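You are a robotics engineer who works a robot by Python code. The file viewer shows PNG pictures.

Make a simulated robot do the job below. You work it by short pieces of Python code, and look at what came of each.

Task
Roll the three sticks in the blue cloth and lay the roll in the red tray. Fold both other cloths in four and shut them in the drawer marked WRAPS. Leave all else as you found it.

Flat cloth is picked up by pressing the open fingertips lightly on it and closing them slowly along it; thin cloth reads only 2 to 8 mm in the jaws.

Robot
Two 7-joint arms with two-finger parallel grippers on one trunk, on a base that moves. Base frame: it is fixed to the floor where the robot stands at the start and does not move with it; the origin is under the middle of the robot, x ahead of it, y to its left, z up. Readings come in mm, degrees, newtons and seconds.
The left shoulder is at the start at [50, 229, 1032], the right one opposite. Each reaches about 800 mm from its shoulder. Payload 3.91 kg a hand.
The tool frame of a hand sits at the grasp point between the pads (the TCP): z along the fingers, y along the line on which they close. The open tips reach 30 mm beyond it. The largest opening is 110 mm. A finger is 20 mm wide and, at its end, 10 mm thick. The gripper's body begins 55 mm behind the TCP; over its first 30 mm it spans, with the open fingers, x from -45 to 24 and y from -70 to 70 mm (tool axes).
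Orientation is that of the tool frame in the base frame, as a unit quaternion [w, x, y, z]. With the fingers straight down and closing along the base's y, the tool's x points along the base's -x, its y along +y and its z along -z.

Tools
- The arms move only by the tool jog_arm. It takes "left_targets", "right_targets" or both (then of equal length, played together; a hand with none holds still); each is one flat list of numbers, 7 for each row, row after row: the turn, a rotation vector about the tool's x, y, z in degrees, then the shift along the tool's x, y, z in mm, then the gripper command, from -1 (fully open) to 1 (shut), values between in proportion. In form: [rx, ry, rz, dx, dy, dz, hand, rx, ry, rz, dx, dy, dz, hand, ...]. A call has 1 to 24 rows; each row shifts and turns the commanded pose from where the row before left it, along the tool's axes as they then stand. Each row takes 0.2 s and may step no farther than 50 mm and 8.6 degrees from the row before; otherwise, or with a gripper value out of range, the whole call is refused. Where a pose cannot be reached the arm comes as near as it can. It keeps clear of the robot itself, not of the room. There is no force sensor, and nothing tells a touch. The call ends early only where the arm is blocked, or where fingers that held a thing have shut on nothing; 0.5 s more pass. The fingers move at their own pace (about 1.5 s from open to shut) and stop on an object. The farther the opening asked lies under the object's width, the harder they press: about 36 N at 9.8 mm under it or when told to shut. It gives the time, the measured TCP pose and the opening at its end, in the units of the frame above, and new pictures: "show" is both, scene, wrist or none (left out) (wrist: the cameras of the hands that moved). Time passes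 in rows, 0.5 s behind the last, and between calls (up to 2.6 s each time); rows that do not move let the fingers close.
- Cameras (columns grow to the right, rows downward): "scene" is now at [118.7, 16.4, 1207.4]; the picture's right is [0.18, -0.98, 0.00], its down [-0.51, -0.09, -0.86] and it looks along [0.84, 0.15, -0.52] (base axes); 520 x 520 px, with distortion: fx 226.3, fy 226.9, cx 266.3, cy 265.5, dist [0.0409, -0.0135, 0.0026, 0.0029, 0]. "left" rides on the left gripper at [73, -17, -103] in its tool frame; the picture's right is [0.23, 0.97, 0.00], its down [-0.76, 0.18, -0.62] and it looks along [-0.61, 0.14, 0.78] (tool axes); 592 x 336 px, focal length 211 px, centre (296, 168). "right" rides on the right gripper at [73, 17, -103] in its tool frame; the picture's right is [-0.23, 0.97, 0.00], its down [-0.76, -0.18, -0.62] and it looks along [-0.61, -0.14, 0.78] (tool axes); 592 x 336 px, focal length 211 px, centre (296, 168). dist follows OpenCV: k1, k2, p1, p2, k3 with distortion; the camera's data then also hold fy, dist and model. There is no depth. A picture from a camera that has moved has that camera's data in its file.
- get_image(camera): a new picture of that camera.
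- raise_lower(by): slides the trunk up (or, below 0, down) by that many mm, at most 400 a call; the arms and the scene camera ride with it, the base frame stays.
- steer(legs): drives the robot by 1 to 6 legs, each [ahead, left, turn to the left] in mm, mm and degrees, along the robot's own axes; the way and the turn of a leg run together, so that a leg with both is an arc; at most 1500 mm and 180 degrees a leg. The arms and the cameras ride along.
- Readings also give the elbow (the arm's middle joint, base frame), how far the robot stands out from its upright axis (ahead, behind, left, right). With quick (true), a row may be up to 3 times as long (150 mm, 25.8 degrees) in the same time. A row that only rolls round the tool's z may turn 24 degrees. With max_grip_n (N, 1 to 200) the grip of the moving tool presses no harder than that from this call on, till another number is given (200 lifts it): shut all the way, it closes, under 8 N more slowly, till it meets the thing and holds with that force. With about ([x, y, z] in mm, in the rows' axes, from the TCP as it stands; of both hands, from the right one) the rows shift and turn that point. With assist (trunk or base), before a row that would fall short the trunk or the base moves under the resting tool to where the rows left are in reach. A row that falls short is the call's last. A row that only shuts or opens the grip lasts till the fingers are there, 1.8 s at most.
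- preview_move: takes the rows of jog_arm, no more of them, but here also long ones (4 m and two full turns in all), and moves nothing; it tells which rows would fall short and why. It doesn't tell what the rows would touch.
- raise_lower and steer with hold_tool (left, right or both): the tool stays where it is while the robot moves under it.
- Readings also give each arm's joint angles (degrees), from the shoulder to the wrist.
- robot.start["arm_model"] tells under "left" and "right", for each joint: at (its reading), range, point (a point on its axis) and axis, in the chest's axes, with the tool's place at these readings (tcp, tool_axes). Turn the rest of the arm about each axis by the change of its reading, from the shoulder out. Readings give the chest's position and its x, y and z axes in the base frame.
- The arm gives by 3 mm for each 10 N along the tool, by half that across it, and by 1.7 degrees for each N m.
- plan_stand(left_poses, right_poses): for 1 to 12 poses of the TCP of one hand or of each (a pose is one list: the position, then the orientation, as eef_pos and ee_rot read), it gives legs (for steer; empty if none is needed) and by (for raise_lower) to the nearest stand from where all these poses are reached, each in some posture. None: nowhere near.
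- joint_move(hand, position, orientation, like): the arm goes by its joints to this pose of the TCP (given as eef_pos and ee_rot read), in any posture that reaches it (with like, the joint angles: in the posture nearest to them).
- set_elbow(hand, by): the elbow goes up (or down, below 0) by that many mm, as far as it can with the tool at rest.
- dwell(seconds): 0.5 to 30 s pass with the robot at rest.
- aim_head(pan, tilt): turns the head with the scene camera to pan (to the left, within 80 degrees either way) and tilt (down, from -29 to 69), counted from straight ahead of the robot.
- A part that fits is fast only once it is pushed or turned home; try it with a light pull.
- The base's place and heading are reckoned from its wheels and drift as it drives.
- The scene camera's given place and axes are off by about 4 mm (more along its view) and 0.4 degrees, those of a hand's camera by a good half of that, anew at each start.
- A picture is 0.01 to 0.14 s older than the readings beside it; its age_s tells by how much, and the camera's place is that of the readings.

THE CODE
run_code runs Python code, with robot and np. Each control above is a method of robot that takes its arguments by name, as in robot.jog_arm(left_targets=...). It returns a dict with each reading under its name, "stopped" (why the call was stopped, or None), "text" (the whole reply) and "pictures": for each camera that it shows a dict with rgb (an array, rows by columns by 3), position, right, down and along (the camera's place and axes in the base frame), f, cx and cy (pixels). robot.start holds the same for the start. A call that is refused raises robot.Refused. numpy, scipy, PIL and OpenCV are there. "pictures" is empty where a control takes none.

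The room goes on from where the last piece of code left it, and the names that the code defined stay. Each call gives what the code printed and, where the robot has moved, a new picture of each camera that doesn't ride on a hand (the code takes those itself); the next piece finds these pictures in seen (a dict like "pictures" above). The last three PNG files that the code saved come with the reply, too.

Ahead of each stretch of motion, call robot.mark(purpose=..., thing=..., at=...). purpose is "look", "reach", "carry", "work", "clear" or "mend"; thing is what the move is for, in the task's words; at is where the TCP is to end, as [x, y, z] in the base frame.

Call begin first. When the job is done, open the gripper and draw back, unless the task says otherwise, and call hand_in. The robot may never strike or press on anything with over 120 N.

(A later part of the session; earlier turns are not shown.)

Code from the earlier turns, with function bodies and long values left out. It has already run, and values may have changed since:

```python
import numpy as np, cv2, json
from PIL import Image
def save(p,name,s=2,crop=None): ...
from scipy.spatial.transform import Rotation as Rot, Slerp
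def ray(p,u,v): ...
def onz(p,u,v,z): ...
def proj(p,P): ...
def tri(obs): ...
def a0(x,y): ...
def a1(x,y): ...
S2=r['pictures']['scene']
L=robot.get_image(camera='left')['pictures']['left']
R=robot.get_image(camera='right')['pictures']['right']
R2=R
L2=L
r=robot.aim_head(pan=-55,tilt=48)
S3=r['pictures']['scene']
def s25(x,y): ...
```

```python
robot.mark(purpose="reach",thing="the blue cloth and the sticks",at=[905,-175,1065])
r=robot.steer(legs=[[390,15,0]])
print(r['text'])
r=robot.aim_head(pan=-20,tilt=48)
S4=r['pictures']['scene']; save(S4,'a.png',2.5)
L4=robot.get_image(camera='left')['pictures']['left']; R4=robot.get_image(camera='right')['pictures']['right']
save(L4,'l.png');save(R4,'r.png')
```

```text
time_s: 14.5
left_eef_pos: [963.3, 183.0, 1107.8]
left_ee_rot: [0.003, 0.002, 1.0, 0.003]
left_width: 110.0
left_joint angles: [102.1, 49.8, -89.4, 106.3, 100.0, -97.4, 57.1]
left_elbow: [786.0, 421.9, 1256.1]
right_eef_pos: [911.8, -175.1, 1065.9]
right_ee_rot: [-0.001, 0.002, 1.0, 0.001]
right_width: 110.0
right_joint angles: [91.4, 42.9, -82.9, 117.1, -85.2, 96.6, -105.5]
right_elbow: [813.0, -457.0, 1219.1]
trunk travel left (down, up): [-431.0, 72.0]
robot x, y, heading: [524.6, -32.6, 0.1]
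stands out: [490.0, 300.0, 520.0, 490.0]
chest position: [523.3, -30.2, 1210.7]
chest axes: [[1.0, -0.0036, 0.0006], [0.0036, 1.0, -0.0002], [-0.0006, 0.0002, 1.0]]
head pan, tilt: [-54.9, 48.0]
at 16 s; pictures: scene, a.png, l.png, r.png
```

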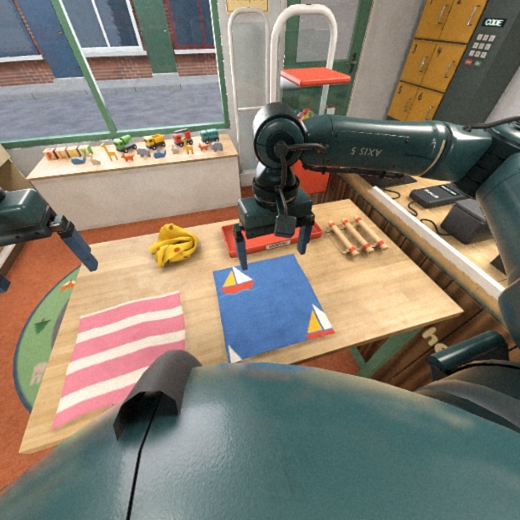

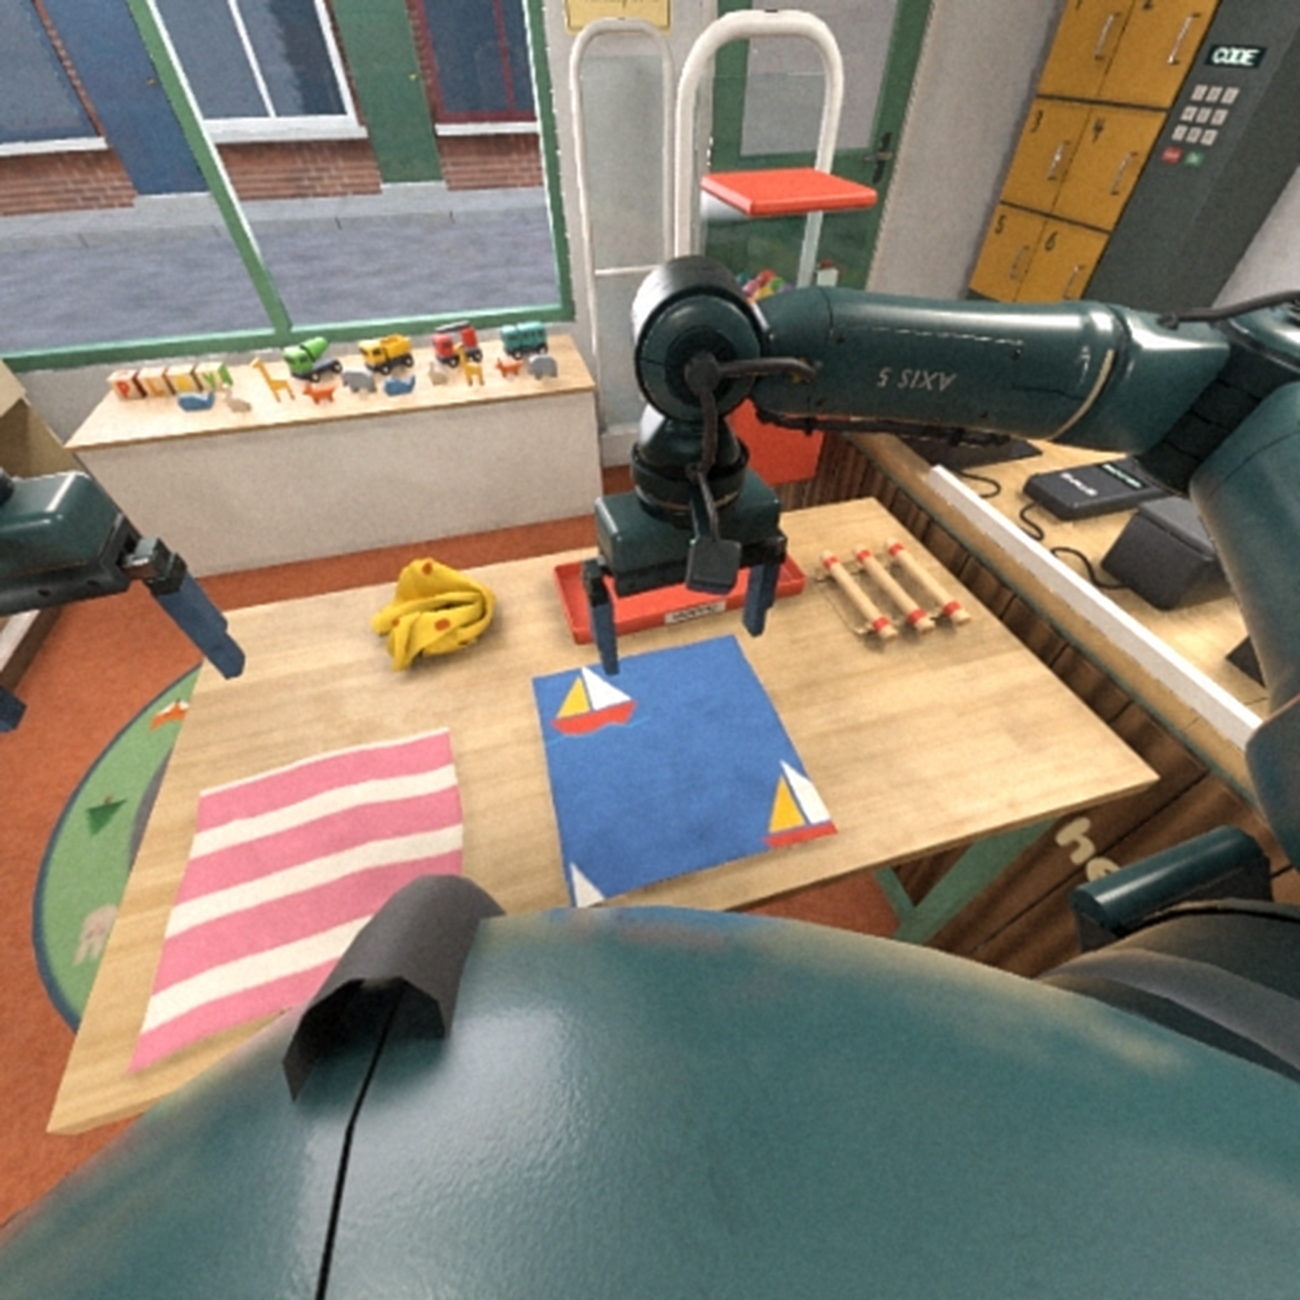

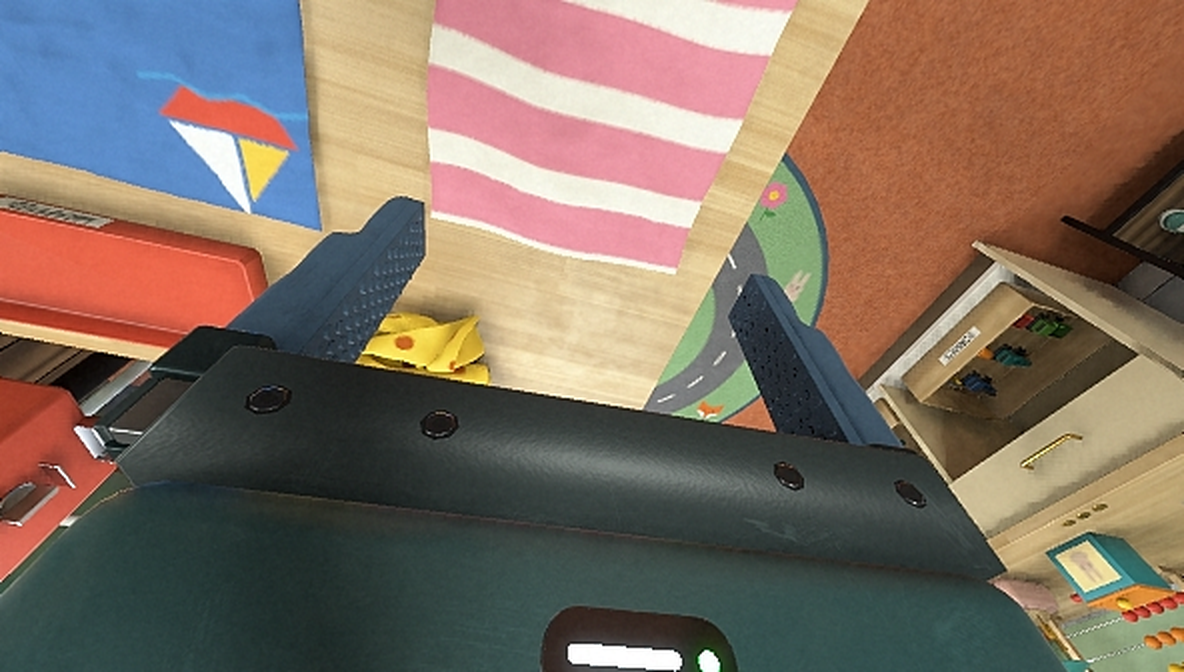

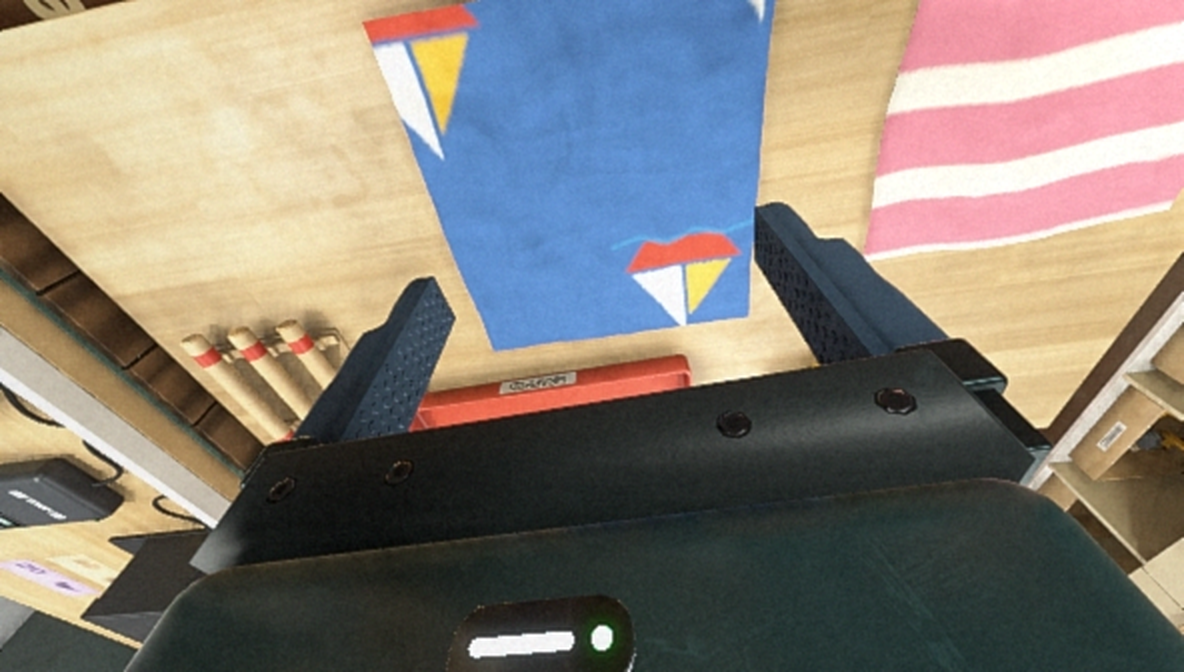

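```python
from PIL import ImageDraw
def zoom(p,box,s,name=None,step=10,marks=None):
    im=Image.fromarray(p['rgb']).crop(box); im=im.resize((int(im.width*s),int(im.height*s)),Image.BICUBIC)
    d=ImageDraw.Draw(im)
    for u in range((box[0]//step+1)*step,box[2],step):
        x=(u+.5-box[0])*s; d.line([x,0,x,8],fill=(0,0,0)); d.text((x+2,8),str(u),fill=(0,0,0))
    for v in range((box[1]//step+1)*step,box[3],step):
        y=(v+.5-box[1])*s; d.line([0,y,8,y],fill=(0,0,0)); d.text((10,y-5),str(v),fill=(0,0,0))
    if marks is not None:
        for u,v in proj(p,marks):
            x=(u+.5-box[0])*s;y=(v+.5-box[1])*s; d.ellipse([x-3,y-3,x+3,y+3],outline=(0,255,0))
    if name: im.save(name)
    return im
def top(p,xr,yr,z,s=2,name=None,grid=50):
    xs=np.arange(xr[1],xr[0],-1/s); ys=np.arange(yr[1],yr[0],-1/s)
    Y,X=np.meshgrid(ys,xs); P=np.c_[X.ravel(),Y.ravel(),np.full(X.size,z)]
    uv=proj(p,P); dep=(P-p['position'])@p['along']; uv[dep<5]=-100
    uv=np.clip(uv,-1e4,1e4).astype(np.float32).reshape(*X.shape,2)
    im=Image.fromarray(cv2.remap(p['rgb'],uv[...,0],uv[...,1],cv2.INTER_CUBIC)); d=ImageDraw.Draw(im,'RGBA')
    if grid:
        for x in range(int(np.ceil(xr[0]/grid))*grid,int(xr[1])+1,grid):
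            v=(xr[1]-x)*s; d.line([0,v,im.width,v],fill=(0,0,0,60)); d.text((2,v),str(x),fill=(0,0,0,255))
        for y in range(int(np.ceil(yr[0]/grid))*grid,int(yr[1])+1,grid):
            u=(yr[1]-y)*s; d.line([u,0,u,im.height],fill=(0,0,0,60)); d.text((u+2,2),str(y),fill=(0,0,0,255))
    if name: im.save(name)
    return im
def h2(x,y): return (x/2-.25,y/2-.25)
print('blue FL',tri([(S4,*s25(531,678)),(L4,*h2(321,231)),(R4,*h2(748,316))]))
print('blue FR',tri([(S4,*s25(734,634)),(R4,*h2(496,351))]))
print('blue NR',tri([(S4,*s25(838,832)),(R4,*h2(362,21))]))
print('pink FR',tri([(S4,*s25(447,727)),(L4,*h2(432,217)),(R4,*h2(866,260))]))
print('pink FL',tri([(S4,*s25(200,791)),(L4,*h2(676,274)),(R4,*h2(1171,209))]))
print('sail',tri([(S4,*s25(582,666)),(L4,*h2(250,214)),(R4,*h2(684,326))]))
for a,b in [((881,625),(301,345)),((917,617),(254,351)),((953,609),(207,358))]: print('band',tri([(S4,*s25(*a)),(R4,*h2(*b))]))
zoom(S4,(315,205,400,268),14,'a.png'); zoom(R4,(80,145,185,230),11,'b.png')
top(S4,(740,1450),(-720,400),803,1.4,'c.png')
```

```text
blue FL (array([1130.7,  -59.2,  809.8]), [array([0.2, 0.2]), array([ 0.3, -0.6]), array([0.2, 1. ])])
blue FR (array([1103.3, -329.1,  821.4]), [array([-0.3,  0.1]), array([-0.5,  0.2])])
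blue NR (array([ 813.9, -311.3,  815.8]), [array([-0.2,  0.1]), array([-0.5,  0.1])])
pink FR (array([1090. ,   49.9,  809.9]), [array([-0.2,  0.2]), array([ 0.1, -1. ]), array([-0.3,  1.3])])
pink FL (array([1101.5,  308.9,  804.8]), [array([-0.3,  0.3]), array([-0. , -0.5]), array([-0.4,  1. ])])
sail (array([1128.8, -125.6,  808.4]), [array([0.2, 0.3]), array([ 0.1, -0.2]), array([0.2, 0.7])])
band (array([1037.4, -509.7,  837.7]), [array([0., 0.]), array([-0. ,  0.1])])
band (array([1033.5, -562.4,  837.7]), [array([-0. ,  0.2]), array([-0.1,  0.3])])
band (array([1030.4, -617.2,  837.4]), [array([-0. ,  0.1]), array([-0.1,  0.2])])
at 16 s; pictures: a.png, b.png, c.png
```

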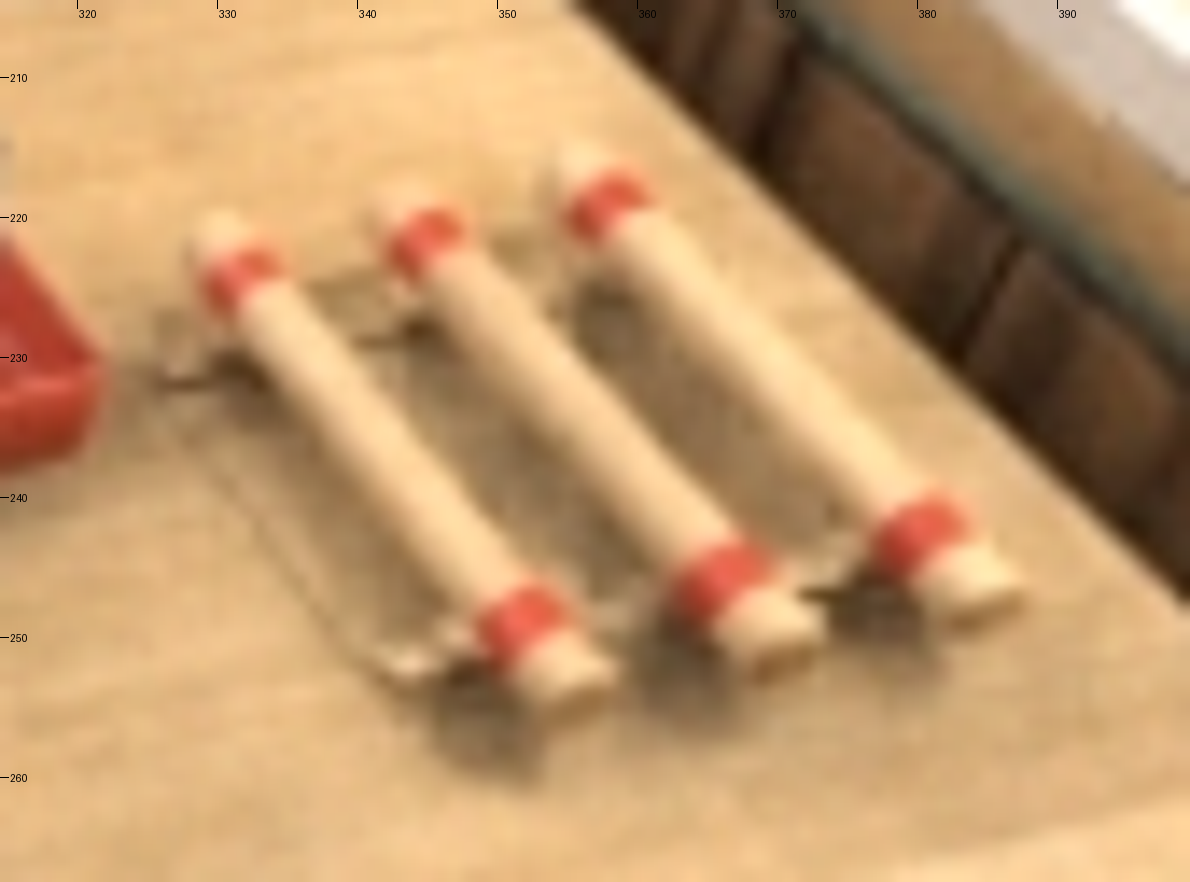

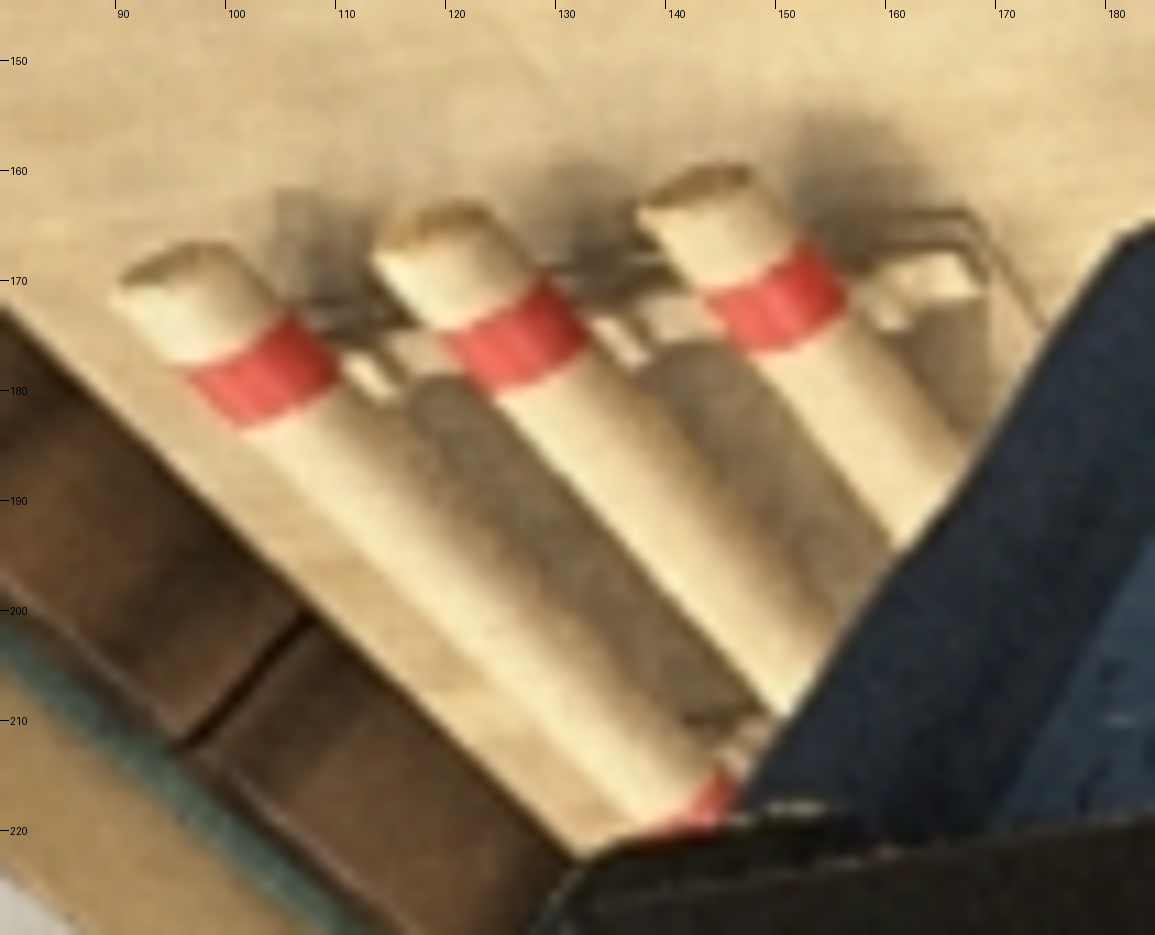

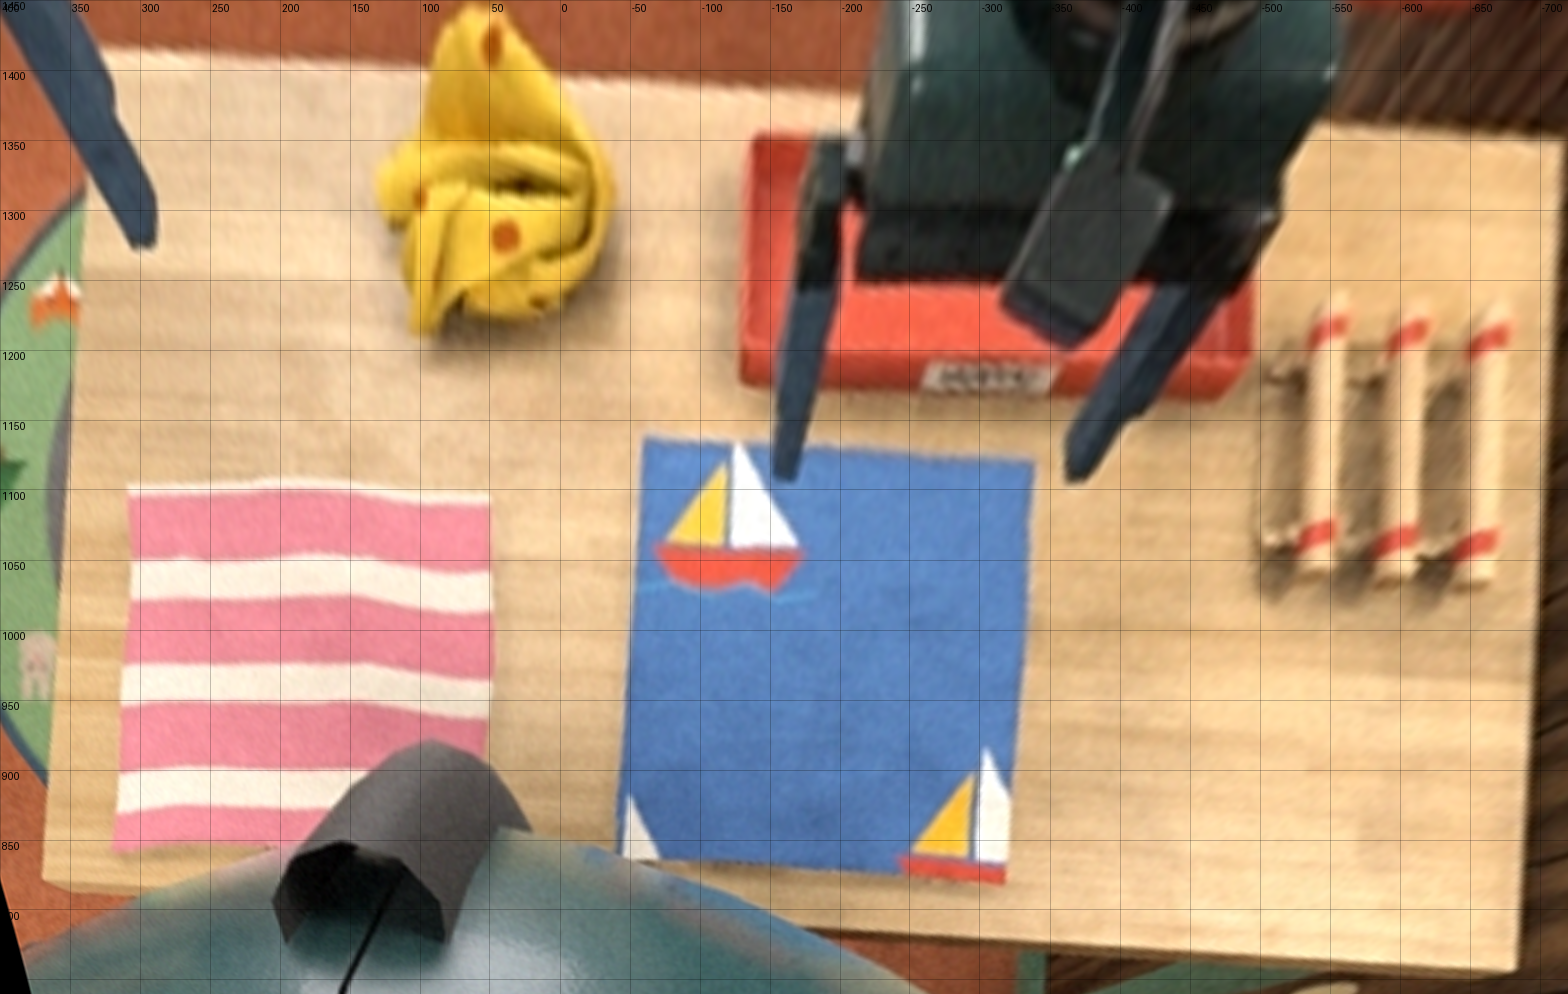

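```python
from scipy.optimize import least_squares
AM=robot.start['arm_model']
state={}
def upd(r):
    for k,v in r.items():
        if k not in('pictures','text'): state[k]=v
    return r
upd(r)
def q2R(q): return Rot.from_quat([q[1],q[2],q[3],q[0]])
def R2q(R): x,y,z,w=R.as_quat(); return [w,x,y,z]
def meas(h): return np.array(state[h+'_eef_pos'],float), q2R(state[h+'_ee_rot'])
cmd={h:[*meas(h),110.] for h in('left','right')}
def sync(h=None):
    for k in ([h] if h else ['left','right']): cmd[k][0],cmd[k][1]=meas(k)
DOWN=Rot.from_matrix(np.diag([-1.,1,-1]))
def ori(yaw=0,tilt=0,tdir=0):
    """fingers down, closing along y turned by yaw; tips leaned by tilt toward azimuth tdir"""
    a=np.radians(tdir); ax=np.array([np.sin(a),-np.cos(a),0])
    return Rot.from_rotvec(ax*np.radians(tilt))*Rot.from_euler('z',yaw,degrees=True)*DOWN
def fk(h,q,chest=None):
    m=AM[h]; Rm=np.eye(3); t=np.zeros(3); pts=[]
    for i in range(7):
        a=np.array(m['axis'][i]); a=a/np.linalg.norm(a); p=np.array(m['point'][i])
        pts.append(Rm@p+t)
        Ri=Rot.from_rotvec(a*np.radians(q[i]-m['at'][i])).as_matrix()
        t=Rm@(p-Ri@p)+t; Rm=Rm@Ri
    P=Rm@np.array(m['tcp'])+t; Rt=Rm@np.array(m['tool_axes']).T
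    c,A=chest if chest else (np.array(state['chest position']),np.array(state['chest axes']).T)
    return c+A@P, Rot.from_matrix(A@Rt), [c+A@p for p in pts]
def chest_at(x,y,z,hd=0): return (np.array([x,y,z],float),Rot.from_euler('z',hd,degrees=True).as_matrix())
def ik(h,P,R,q0=None,chest=None,w=0.02):
    q0=np.array(state[h+'_joint angles'] if q0 is None else q0,float); rg=np.array(AM[h]['range'])
    def f(q):
        p,r,_=fk(h,q,chest); return np.r_[p-P,200*(r*R.inv()).as_rotvec(),w*(q-q0)]
    s=least_squares(f,np.clip(q0,rg[:,0]+1.01,rg[:,1]-1.01),bounds=(rg[:,0]+1,rg[:,1]-1))
    return s.x,np.linalg.norm(s.fun[:6]),fk(h,s.x,chest)[2][3]
def gcmd(w): return float(np.clip(1-2*w/110,-1,1))
def mkrows(h,poses):
    P,R,_=cmd[h]; out=[]
    for p,r,w in poses:
        out+= list(np.degrees((R.inv()*r).as_rotvec()))+list(R.inv().apply(np.array(p,float)-P))+[gcmd(w)]
        P,R=np.array(p,float),r
    return [float(x) for x in out]
def interp(start,wps,ns):
    out=[];P,R,W=start
    for (p,r,w),n in zip(wps,ns):
        p=P if p is None else np.array(p,float); r=R if r is None else r; w=W if w is None else w
        rv=(R.inv()*r).as_rotvec()
        for i in range(1,n+1): out.append((P+(p-P)*i/n,R*Rot.from_rotvec(rv*i/n),W+(w-W)*i/n))
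        P,R,W=p,r,w
    return out
def need(start,wps,v,va=8.2):
    ns=[];P,R,W=start
    for wp in wps:
        p,r=wp[0],wp[1]; vv=wp[3] if len(wp)>3 else v
        p=P if p is None else np.array(p,float); r=R if r is None else r
        n=max(1,int(np.ceil(np.linalg.norm(p-P)/vv)),int(np.ceil(np.degrees((R.inv()*r).magnitude())/va)))
        if len(wp)>4: n=max(n,wp[4])
        ns.append(n); P,R=p,r
    return ns
def plan(left=None,right=None,v=40):
    W={h:x for h,x in(('left',left),('right',right)) if x}
    ns=np.max([need(cmd[h],W[h],v) for h in W],axis=0)
    return {h:interp(cmd[h],[w[:3] for w in W[h]],ns) for h in W}
def play(T,show='none',**kw):
    n=len(next(iter(T.values()))); k=int(np.ceil(n/24)); m=int(np.ceil(n/k))
    for i in range(0,n,m):
        a={h+'_targets':mkrows(h,T[h][i:i+m]) for h in T}
        if i+m>=n and show!='none': a['show']=show
        r=upd(robot.jog_arm(**a,**kw))
        for h in T: cmd[h]=list(T[h][min(n,i+m)-1])
        if r['stopped']:
            print('STOPPED',r['stopped']); print(r['text'][-400:]); 
            for h in T: sync(h)
            break
    for h in T:
        p,R=meas(h); print(h,'at',p,'err',p-cmd[h][0],'rot err %.1f'%np.degrees((R.inv()*cmd[h][1]).magnitude()),'w',state[h+'_width'],'q',np.round(state[h+'_joint angles']).astype(int).tolist(),'elbow',state[h+'_elbow'])
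    return r
def go(left=None,right=None,v=40,show='none',**kw): return play(plan(left,right,v),show,**kw)
def prev(left=None,right=None,v=40):
    T=plan(left,right,v); n=len(next(iter(T.values()))); k=int(np.ceil(n/24))
    a={h+'_targets':mkrows(h,T[h][k-1::k]+([T[h][-1]] if n%k else [])) for h in T}
    r=robot.preview_move(**a); print(n,'rows;',r['text']); return r
def pic(c): return robot.get_image(camera=c)['pictures'][c]
for h in cmd: print(fk(h,state[h+'_joint angles'])[0],state[h+'_eef_pos'])
# stick geometry
for a,b in [((330.8,224.4),(351.8,249.2)),((344.4,221.7),(366.1,246.0)),((357.7,219.3),(380.3,242.7))]:
    A,B=onz(S4,*a,835),onz(S4,*b,835); print(A,B,(A+B)/2,np.degrees(np.arctan2(A[1]-B[1],A[0]-B[0])))
print(onz(S4,329.7,220.8,835),onz(S4,355.4,254.6,835))
for ch in [chest_at(523,-30,1210),chest_at(523,-30,1110),chest_at(560,-110,1110)]:
  for t in (0,20,30,40):
    print(ch[0],t,*ik('right',np.array([1100,-625,845]),ori(-3.5,t,-3.5),chest=ch))
```

```text
[ 964.2  182.8 1107.2] [964.4, 182.9, 1107.4]
[ 912.6 -175.  1065.5] [912.8, -175.3, 1065.4]
[1181.1 -517.2  835. ] [1042.  -512.8  835. ] [1111.6 -515.   835. ] -1.8320496841906546
[1177.5 -572.9  835. ] [1038.7 -566.   835. ] [1108.1 -569.4  835. ] -2.8522190264896086
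[1172.6 -627.5  835. ] [1035.9 -620.4  835. ] [1104.3 -624.   835. ] -3.0038139481658543
[1201.6 -524.7  835. ] [1016.7 -508.9  835. ]
[ 523.  -30. 1210.] 0 [  75.9   50.5 -104.7   42.4  -90.    56.9 -171. ] 74.08268460030202 [ 777.4 -485.9 1153.2]
[ 523.  -30. 1210.] 20 [  74.1   57.  -105.3   50.1  -90.    38.5 -171. ] 46.95775695167313 [ 749.7 -508.4 1154.3]
[ 523.  -30. 1210.] 30 [  72.5   60.  -105.8   53.4  -90.    27.4 -171. ] 36.62467460344559 [ 735.1 -517.8 1153. ]
[ 523.  -30. 1210.] 40 [  69.8   62.3 -106.1   55.6  -90.1   15.2 -171. ] 28.384902259245376 [ 722.5 -524.4 1149.2]
[ 523.  -30. 1110.] 0 [  88.    54.9 -105.4   48.4  -90.    68.6 -171. ] 67.9663377465188 [ 766.6 -501.6 1097.9]
[ 523.  -30. 1110.] 20 [  88.5   62.8 -107.7   58.2  -90.    50.2 -171. ] 41.83644805911719 [ 731.6 -525.9 1099.8]
[ 523.  -30. 1110.] 30 [  88.6   66.6 -110.    62.7  -90.1   38.9 -171. ] 31.719881810762143 [ 713.1 -536.1 1099.8]
[ 523.  -30. 1110.] 40 [  88.3   69.8 -112.8   66.3  -90.1   26.4 -171. ] 23.336963763403396 [ 696.8 -543.6 1098.6]
[ 560. -110. 1110.] 0 [  84.8   57.6  -96.7   58.8  -90.    77.2 -171. ] 21.939295956060356 [ 791.7 -590.2 1091. ]
[ 560. -110. 1110.] 20 [  85.2   68.2  -99.8   72.3  -90.7   56.  -171. ] 1.2713704262093024 [ 742.7 -619.5 1095.5]
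[ 560. -110. 1110.] 30 [  75.5   73.5  -89.7   79.5  -98.3   46.4 -167. ] 0.01892751647456865 [ 713.9 -630.5 1083.2]
[ 560. -110. 1110.] 40 [  74.5   77.4  -93.1   85.  -105.5   32.9 -159.7] 0.020450167399185894 [ 693.6 -637.2 1085.7]
at 16 s; pictures: none, as the robot has not moved
```

```python
sync()
robot.mark(purpose="reach",thing="first stick",at=[1000,-480,980])
wp=[((940,-330,1040),ori(-92),75),((1000,-480,980),ori(-183.5),42)]
r=prev(right=wp)
if 'short' not in r['text'] or True:
    print({k:v for k,v in r.items() if k not in('text','pictures')})
```

```text
24 rows; every row is in reach
{'stopped': None, 'every row is in reach': ''}
at 16 s; pictures: scene
```

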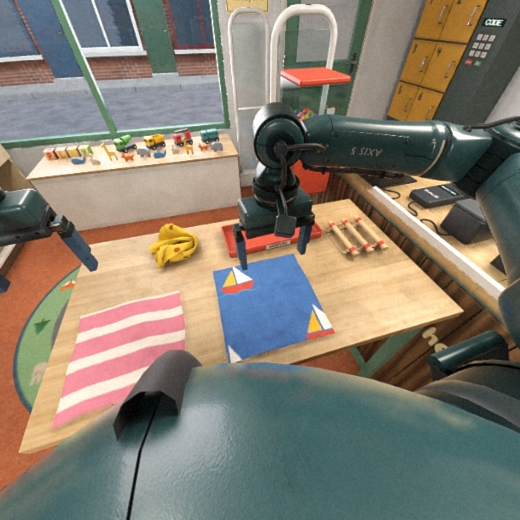

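```python
r=go(right=wp,show='both')
R5=r['pictures']['right'];S5=r['pictures']['scene']; save(R5,'r.png',2.5)
```

```text
right at [1000.3 -480.2  979.9] err [ 0.3 -0.2 -0.1] rot err 0.2 w 41.9 q [83, 68, -88, 83, -92, 86, 19] elbow [707.0, -540.0, 1194.0]
at 21 s; pictures: scene, r.png
```

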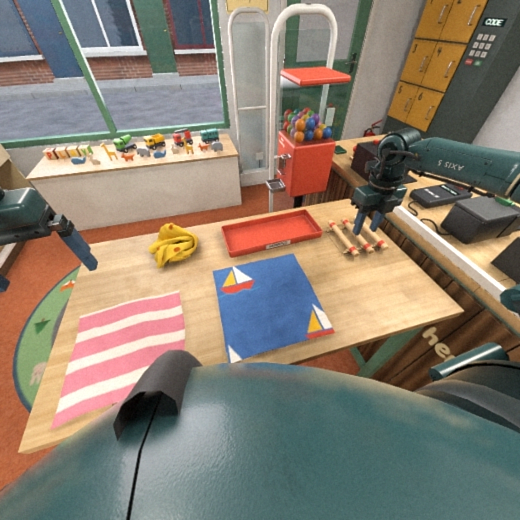

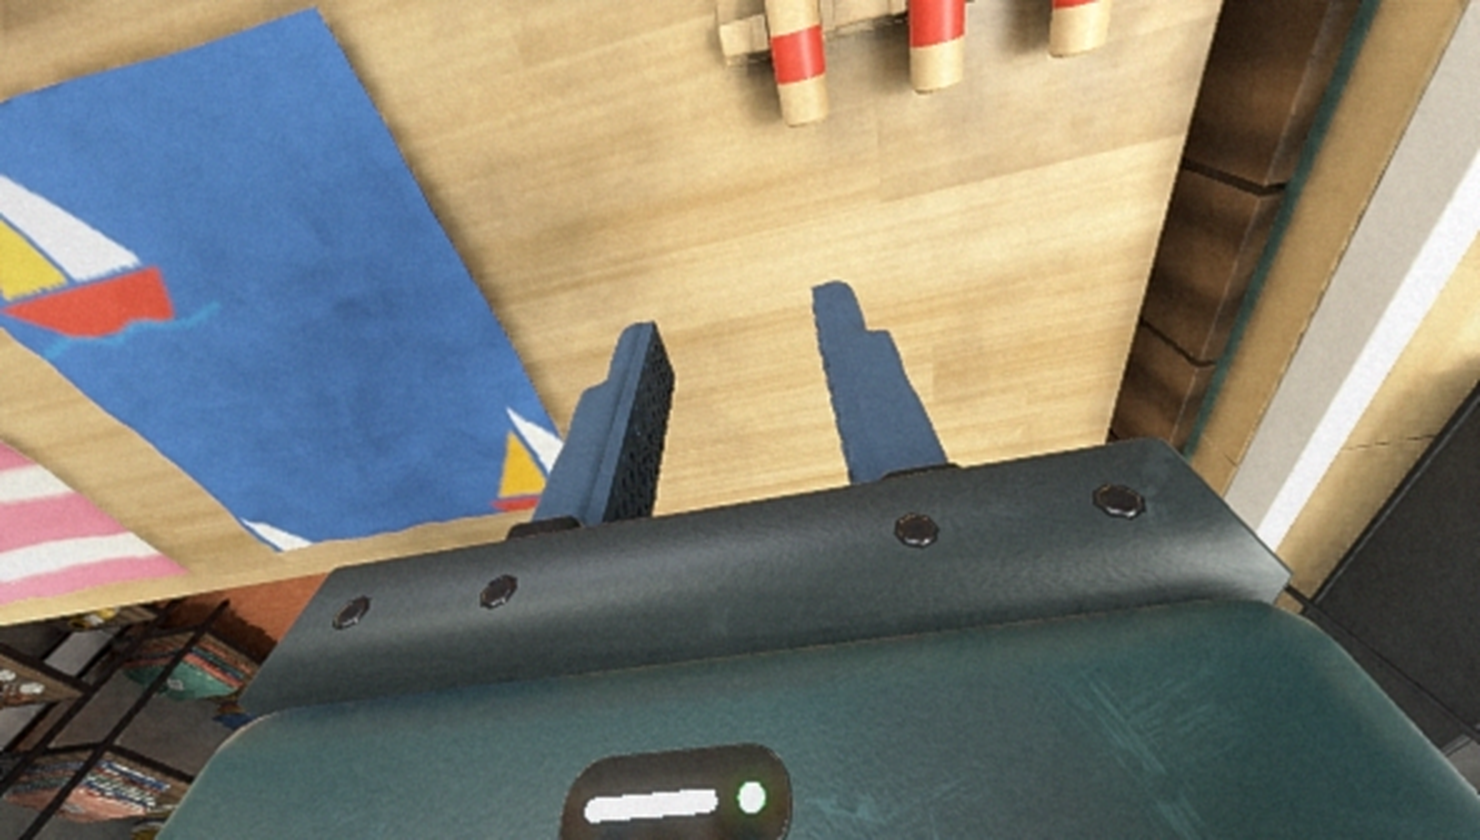

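```python
print('blue FR',tri([(R5,*s25(316,7)),(R4,*h2(496,351))]), tri([(R5,*s25(316,7)),(R4,*h2(496,351)),(S4,*s25(734,634))]))
print('blue NL',tri([(R5,*s25(281,551)),(S4,*s25(573,908))]))
for a,b,c in [((797,55),(150.3,171.5),(351.8,249.2)),((936,20),(126.4,175.4),(366.1,246.0))]:
    print('band',tri([(R5,*s25(*a)),(R4,*b)]),tri([(R5,*s25(*a)),(S4,*c)]))
for z in (825,830,835):
    a,b=onz(R5,*s25(771,50),z),onz(R5,*s25(822,40),z); print(z,a,b,np.linalg.norm(a-b),onz(R5,*s25(805,120),z),onz(R5,*s25(936,88),z),onz(R5,*s25(1080,52),z))
zoom(R5,(275,0,460,60),8,'a.png')
def pose(p,R): return [float(x) for x in list(p)+R2q(R)]
print(robot.plan_stand(right_poses=[pose([1100,-622,855],ori(-183.5)),pose([1020,-195,840],ori(-93.5))],left_poses=[pose([1110,-120,835],ori(-93.5))]))
for ch in [chest_at(523,-30,1210),chest_at(550,-130,1210),chest_at(550,-130,1150)]:
  for t in (0,10,20,30):
    print(ch[0],t,*ik('right',np.array([1095,-622,855]),ori(-183.5,t,-3.5),chest=ch))
```

```text
blue FR (array([1117.8, -335. ,  805.5]), [array([2.7, 1.8]), array([0.7, 0.8])]) (array([1117.1, -336.1,  806.6]), [array([3.5, 2.2]), array([-0.,  1.]), array([-0.5,  0. ])])
blue NL (array([839. , -39.4, 808.6]), [array([1.6, 0.1]), array([-0.8, -0.7])])
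band (array([1045.8, -520.5,  824.1]), [array([2.2, 2.2]), array([1.5, 0.6])]) (array([1048.3, -518.9,  827.4]), [array([0.4, 0.2]), array([-0.1, -0. ])])
band (array([1041.7, -574.6,  826.1]), [array([2., 2.]), array([1.5, 0.4])]) (array([1044. , -572.3,  828.3]), [array([0.1, 0. ]), array([-0., -0.])])
825 [1053.  -509.1  825. ] [1050.3 -529.3  825. ] 20.39408412528058 [1024.9 -516.9  825. ] [1020.6 -571.6  825. ] [1016.5 -627.9  825. ]
830 [1053.4 -509.   830. ] [1050.7 -528.8  830. ] 19.99900306899854 [1025.8 -516.6  830. ] [1021.6 -570.3  830. ] [1017.6 -625.5  830. ]
835 [1053.7 -508.8  835. ] [1051.1 -528.3  835. ] 19.603922012716502 [1026.7 -516.3  835. ] [1022.6 -568.9  835. ] [1018.7 -623.   835. ]
{'stopped': None, 'text': 'legs: [[75.0, -150.0, 0.0]]\nby: -200.0', 'legs': [[75.0, -150.0, 0.0]], 'by': -200.0, 'pictures': {}}
[ 523.  -30. 1210.] 0 [ 71.5  37.2 -86.8   7.5 -84.3  68.  -27.2] 33.87351397334925 [ 819.1 -430.3 1128.9]
[ 523.  -30. 1210.] 10 [ 69.9  38.5 -81.1   7.6 -83.2  62.6 -30.6] 14.704386782278428 [ 813.5 -436.5 1125.4]
[ 523.  -30. 1210.] 20 [ 66.2  46.1 -77.2  20.4 -81.6  55.  -28.1] 0.08359206802061661 [ 784.4 -468.7 1121.4]
[ 523.  -30. 1210.] 30 [ 60.4  56.1 -76.3  38.9 -79.9  41.9 -22.1] 0.028699022062588057 [ 739.6 -505.5 1120.7]
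[ 550. -130. 1210.] 0 [ 70.7  47.2 -87.8  41.7 -89.7  72.3  -2.4] 0.021202693135253754 [ 812.8 -572.9 1136.2]
[ 550. -130. 1210.] 10 [ 69.1  55.6 -88.1  56.3 -92.1  60.6   4.6] 0.009228020053147535 [ 779.1 -603.6 1142.1]
[ 550. -130. 1210.] 20 [ 67.1  61.7 -89.   66.4 -96.3  48.3  10.6] 0.006521881867743138 [ 751.5 -622.6 1146.2]
[ 550. -130. 1210.] 30 [  64.6   66.3  -90.1   73.6 -103.4   35.7   18.2] 0.009221437086835095 [ 729.3 -634.7 1148.6]
[ 550. -130. 1150.] 0 [ 77.1  51.9 -88.1  49.7 -90.7  78.6   1.3] 0.014244665463773986 [ 802.  -590.5 1104.5]
[ 550. -130. 1150.] 10 [ 75.6  59.6 -87.8  62.8 -93.1  67.6   7.1] 0.0062778891549684 [ 768.6 -616.4 1107.3]
[ 550. -130. 1150.] 20 [ 73.6  65.8 -88.1  72.5 -96.9  55.9  12.3] 0.004680921447498942 [ 739.7 -633.5 1109.5]
[ 550. -130. 1150.] 30 [  71.2   70.6  -89.    79.9 -102.8   43.5   18.5] 0.007887319488609108 [ 715.3 -644.8 1111.2]
at 21 s; pictures: scene, a.png
```

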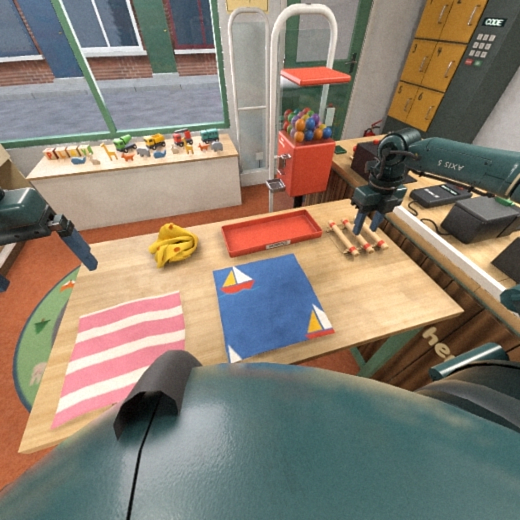

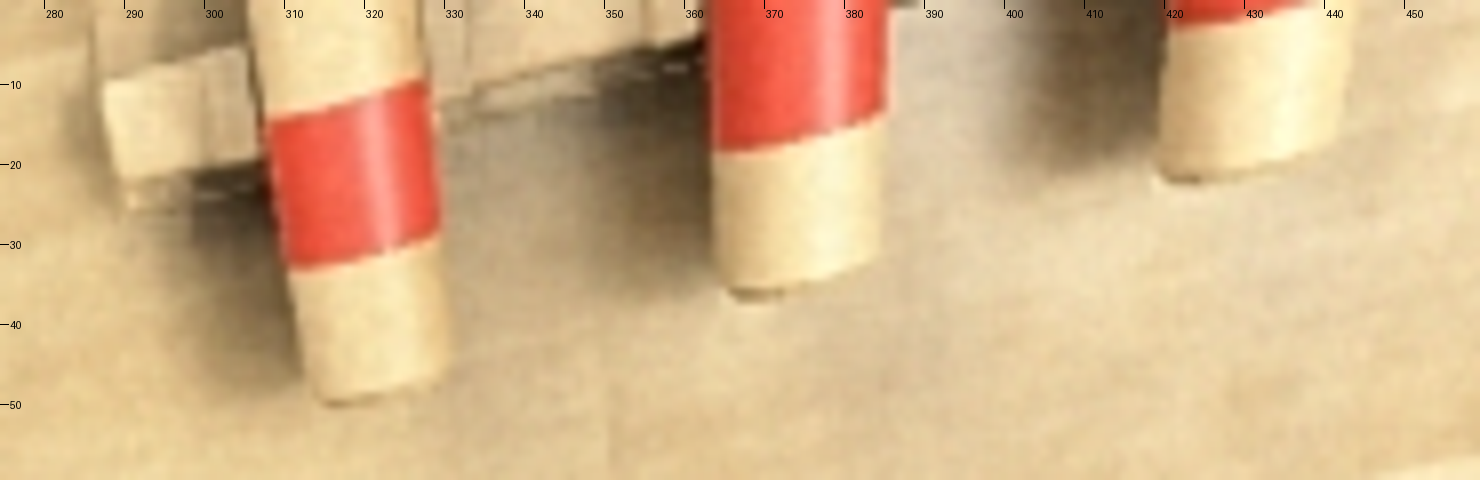

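```python
robot.mark(purpose="reach",thing="first stick",at=[1030,-580,980])
r=upd(robot.steer(legs=[[30,-100,0]])); print(r['text']); sync()
S6=r['pictures']['scene']; R6=pic('right'); save(R6,'r.png',2.5)
```

```text
time_s: 23.3
left_eef_pos: [991.3, 82.0, 1107.7]
left_ee_rot: [0.003, 0.0, 1.0, 0.003]
left_width: 110.0
left_joint angles: [102.3, 49.8, -89.3, 106.2, 100.1, -97.5, 57.1]
left_elbow: [812.9, 320.2, 1255.0]
right_eef_pos: [1029.4, -581.2, 979.9]
right_ee_rot: [-0.001, 1.0, -0.029, -0.001]
right_width: 41.9
right_joint angles: [83.3, 68.0, -88.0, 83.4, -92.0, 85.6, 18.7]
right_elbow: [735.9, -641.1, 1194.1]
trunk travel left (down, up): [-429.0, 74.0]
robot x, y, heading: [550.0, -135.0, -0.1]
stands out: [580.0, 300.0, 520.0, 570.0]
chest position: [552.2, -132.4, 1209.1]
chest axes: [[1.0, -0.0007, 0.0001], [0.0007, 1.0, 0.0002], [-0.0001, -0.0002, 1.0]]
head pan, tilt: [-20.1, 48.1]
at 23 s; pictures: scene, r.png
```

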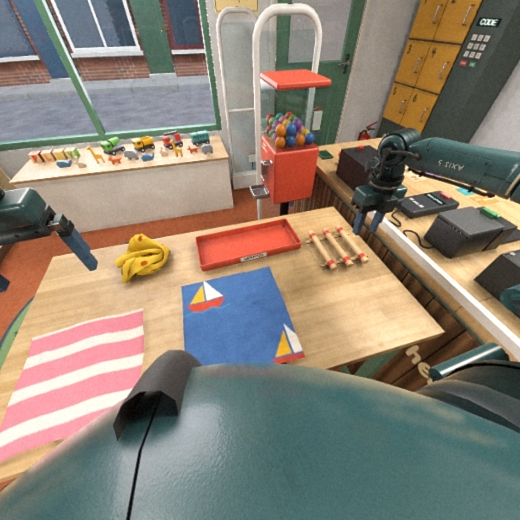

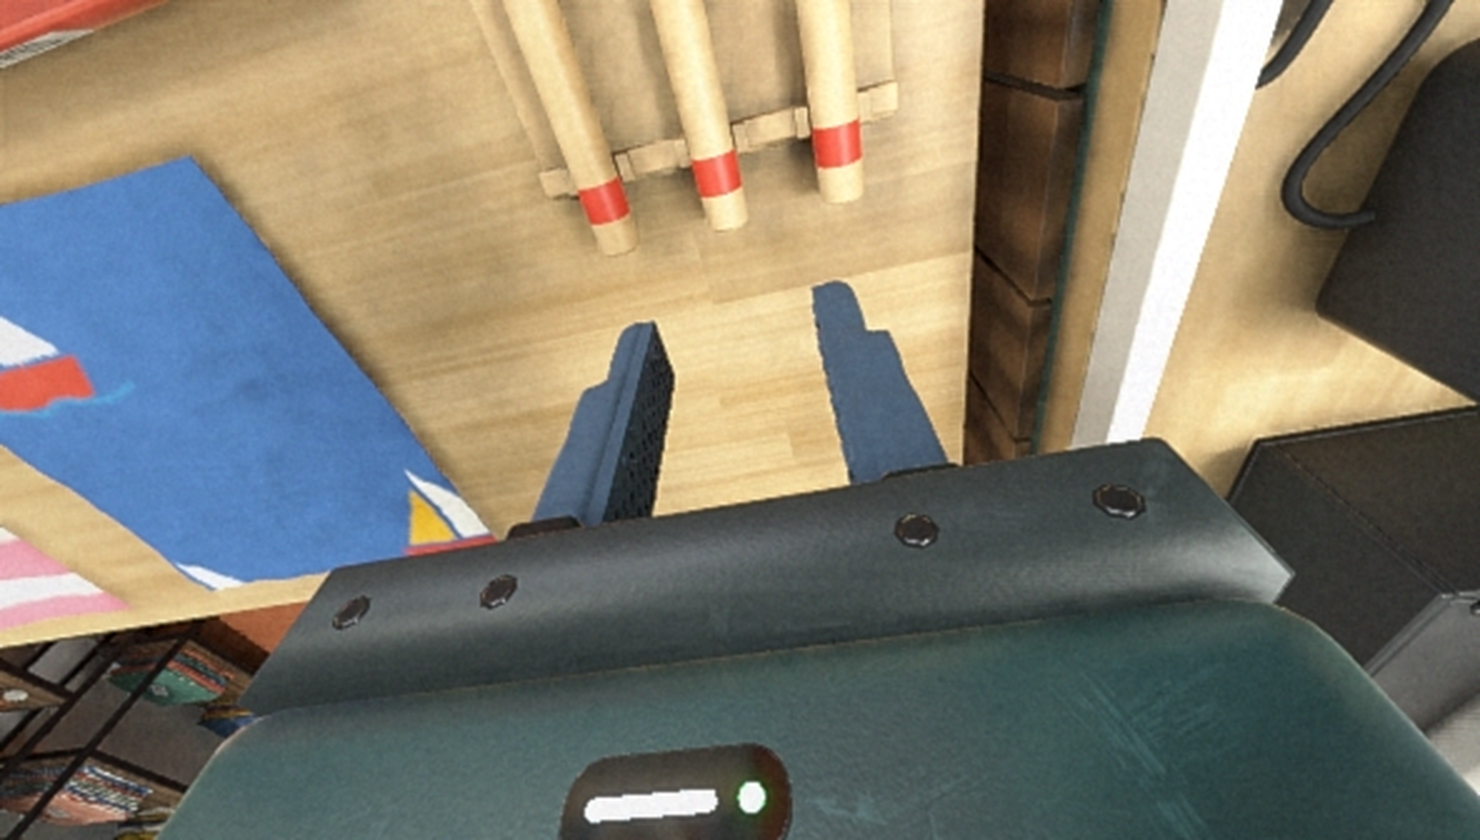

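```python
print('band',tri([(R5,*s25(797,55)),(R6,*s25(604,201))]))
print('end1',tri([(R5,*s25(805,121)),(R6,*s25(620,250))]))
print('end2',tri([(R5,*s25(936,88)),(R6,*s25(729,227))]))
print('end3',tri([(R5,*s25(1080,52)),(R6,*s25(842,198))]))
print('blueFR',tri([(R5,*s25(316,7)),(R6,*s25(191,155))]))
print('sail',tri([(R5,*s25(508,408)),(R6,*s25(406,469))]))
for a,b in [((604,201),(528,0)),((716,174),(675,0)),((836,144),(822,0))]:
    A,B=onz(R6,*s25(*a),826),onz(R6,*s25(*b),826); print(A,B,np.degrees(np.arctan2(B[1]-A[1],B[0]-A[0])))
robot.mark(purpose="reach",thing="first stick",at=[1114,-523,850])
r=go(right=[((1114,-523,905),ori(-183),42)],show='both')
R7=r['pictures']['right']; save(R7,'r.png',2.5)
```

```text
band (array([1047.8, -519. ,  822.3]), [array([0.2, 0.3]), array([-0.2, -0.2])])
end1 (array([1024.2, -516.9,  823.8]), [array([0. , 0.1]), array([-0. , -0.1])])
end2 (array([1019.8, -572.3,  823.3]), [array([0.2, 0.4]), array([-0.2, -0.3])])
end3 (array([1017.3, -627.3,  825.8]), [array([-0.2, -0.6]), array([0.2, 0.5])])
blueFR (array([1119.7, -333.8,  806.1]), [array([-0. , -0.1]), array([0., 0.])])
sail (array([ 915.3, -295.7,  806.8]), [array([-0.1, -0.1]), array([0.1, 0.1])])
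[1048.3 -520.3  826. ] [1123.6 -524.8  826. ] -3.4528372532036404
[1044.6 -574.1  826. ] [1107.7 -578.4  826. ] -3.923569235161299
[1041.2 -628.4  826. ] [1091.7 -632.1  826. ] -4.11161389197228
right at [1113.6 -523.4  904.9] err [-0.4 -0.4 -0.1] rot err 0.2 w 41.9 q [77, 47, -89, 60, -94, 78, 17] elbow [823.8, -572.9, 1158.1]
at 25 s; pictures: scene, r.png
```

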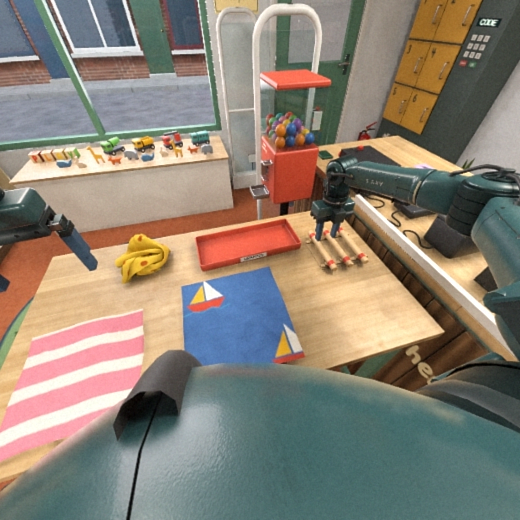

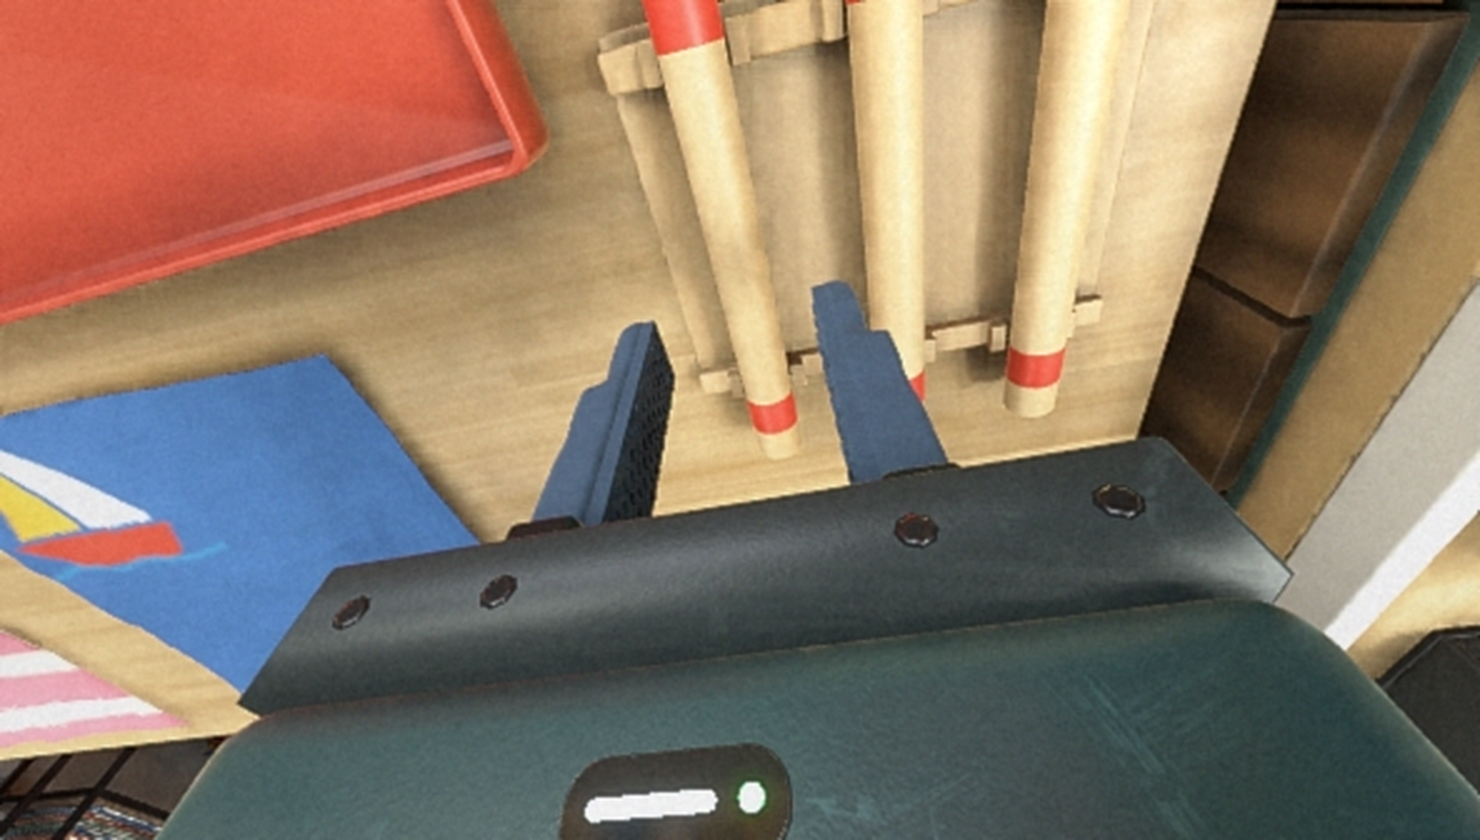

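```python
def tipmarks(h,w=None):
    p,R=meas(h); w=state[h+'_width'] if w is None else w
    return [p+R.apply([sx*10,sy*(w/2+t),30]) for sx in(1,-1) for sy in(1,-1) for t in(0,10)]
zoom(R7,(225,95,385,205),8,'a.png',marks=tipmarks('right'))
print('band',tri([(R7,*s25(773,414)),(R6,*s25(604,201))]),tri([(R7,*s25(1035,367)),(R6,*s25(836,144))]))
print('blueFR',tri([(R7,*s25(323,353)),(R6,*s25(191,155)),(R5,*s25(316,7))]))
for z in (824,):
    for n,pts in enumerate([[(690,48),(771,400)],[(884,20),(900,300)],[(1088,20),(1037,350)]]): print(n,[onz(R7,*s25(*a),z) for a in pts])
    print('inner band edges',onz(R7,*s25(690,48),z+10),onz(R7,*s25(772,403),z+10))
    print('dia',np.linalg.norm(onz(R7,*s25(668,90),z)-onz(R7,*s25(730,74),z)))
```

```text
band (array([1048.3, -519.8,  828.3]), [array([ 0.9, -0.7]), array([-0.8,  0.7])]) (array([1040.7, -627.4,  826.4]), [array([ 1. , -0.7]), array([-0.8,  0.9])])
blueFR (array([1119.7, -334.3,  807.3]), [array([ 0.7, -0.1]), array([-0.4,  0.1]), array([-0.3, -0.2])])
0 [array([1179.1, -527.2,  824. ]), array([1052., -519.,  824.])]
1 [array([1170.1, -581.1,  824. ]), array([1083.8, -577.1,  824. ])]
2 [array([1154.4, -635.5,  824. ]), array([1046.5, -627.9,  824. ])]
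inner band edges [1179.4 -528.1  834. ] [1057.7 -520.4  834. ]
dia 18.91757682083534
at 25 s; pictures: a.png
```

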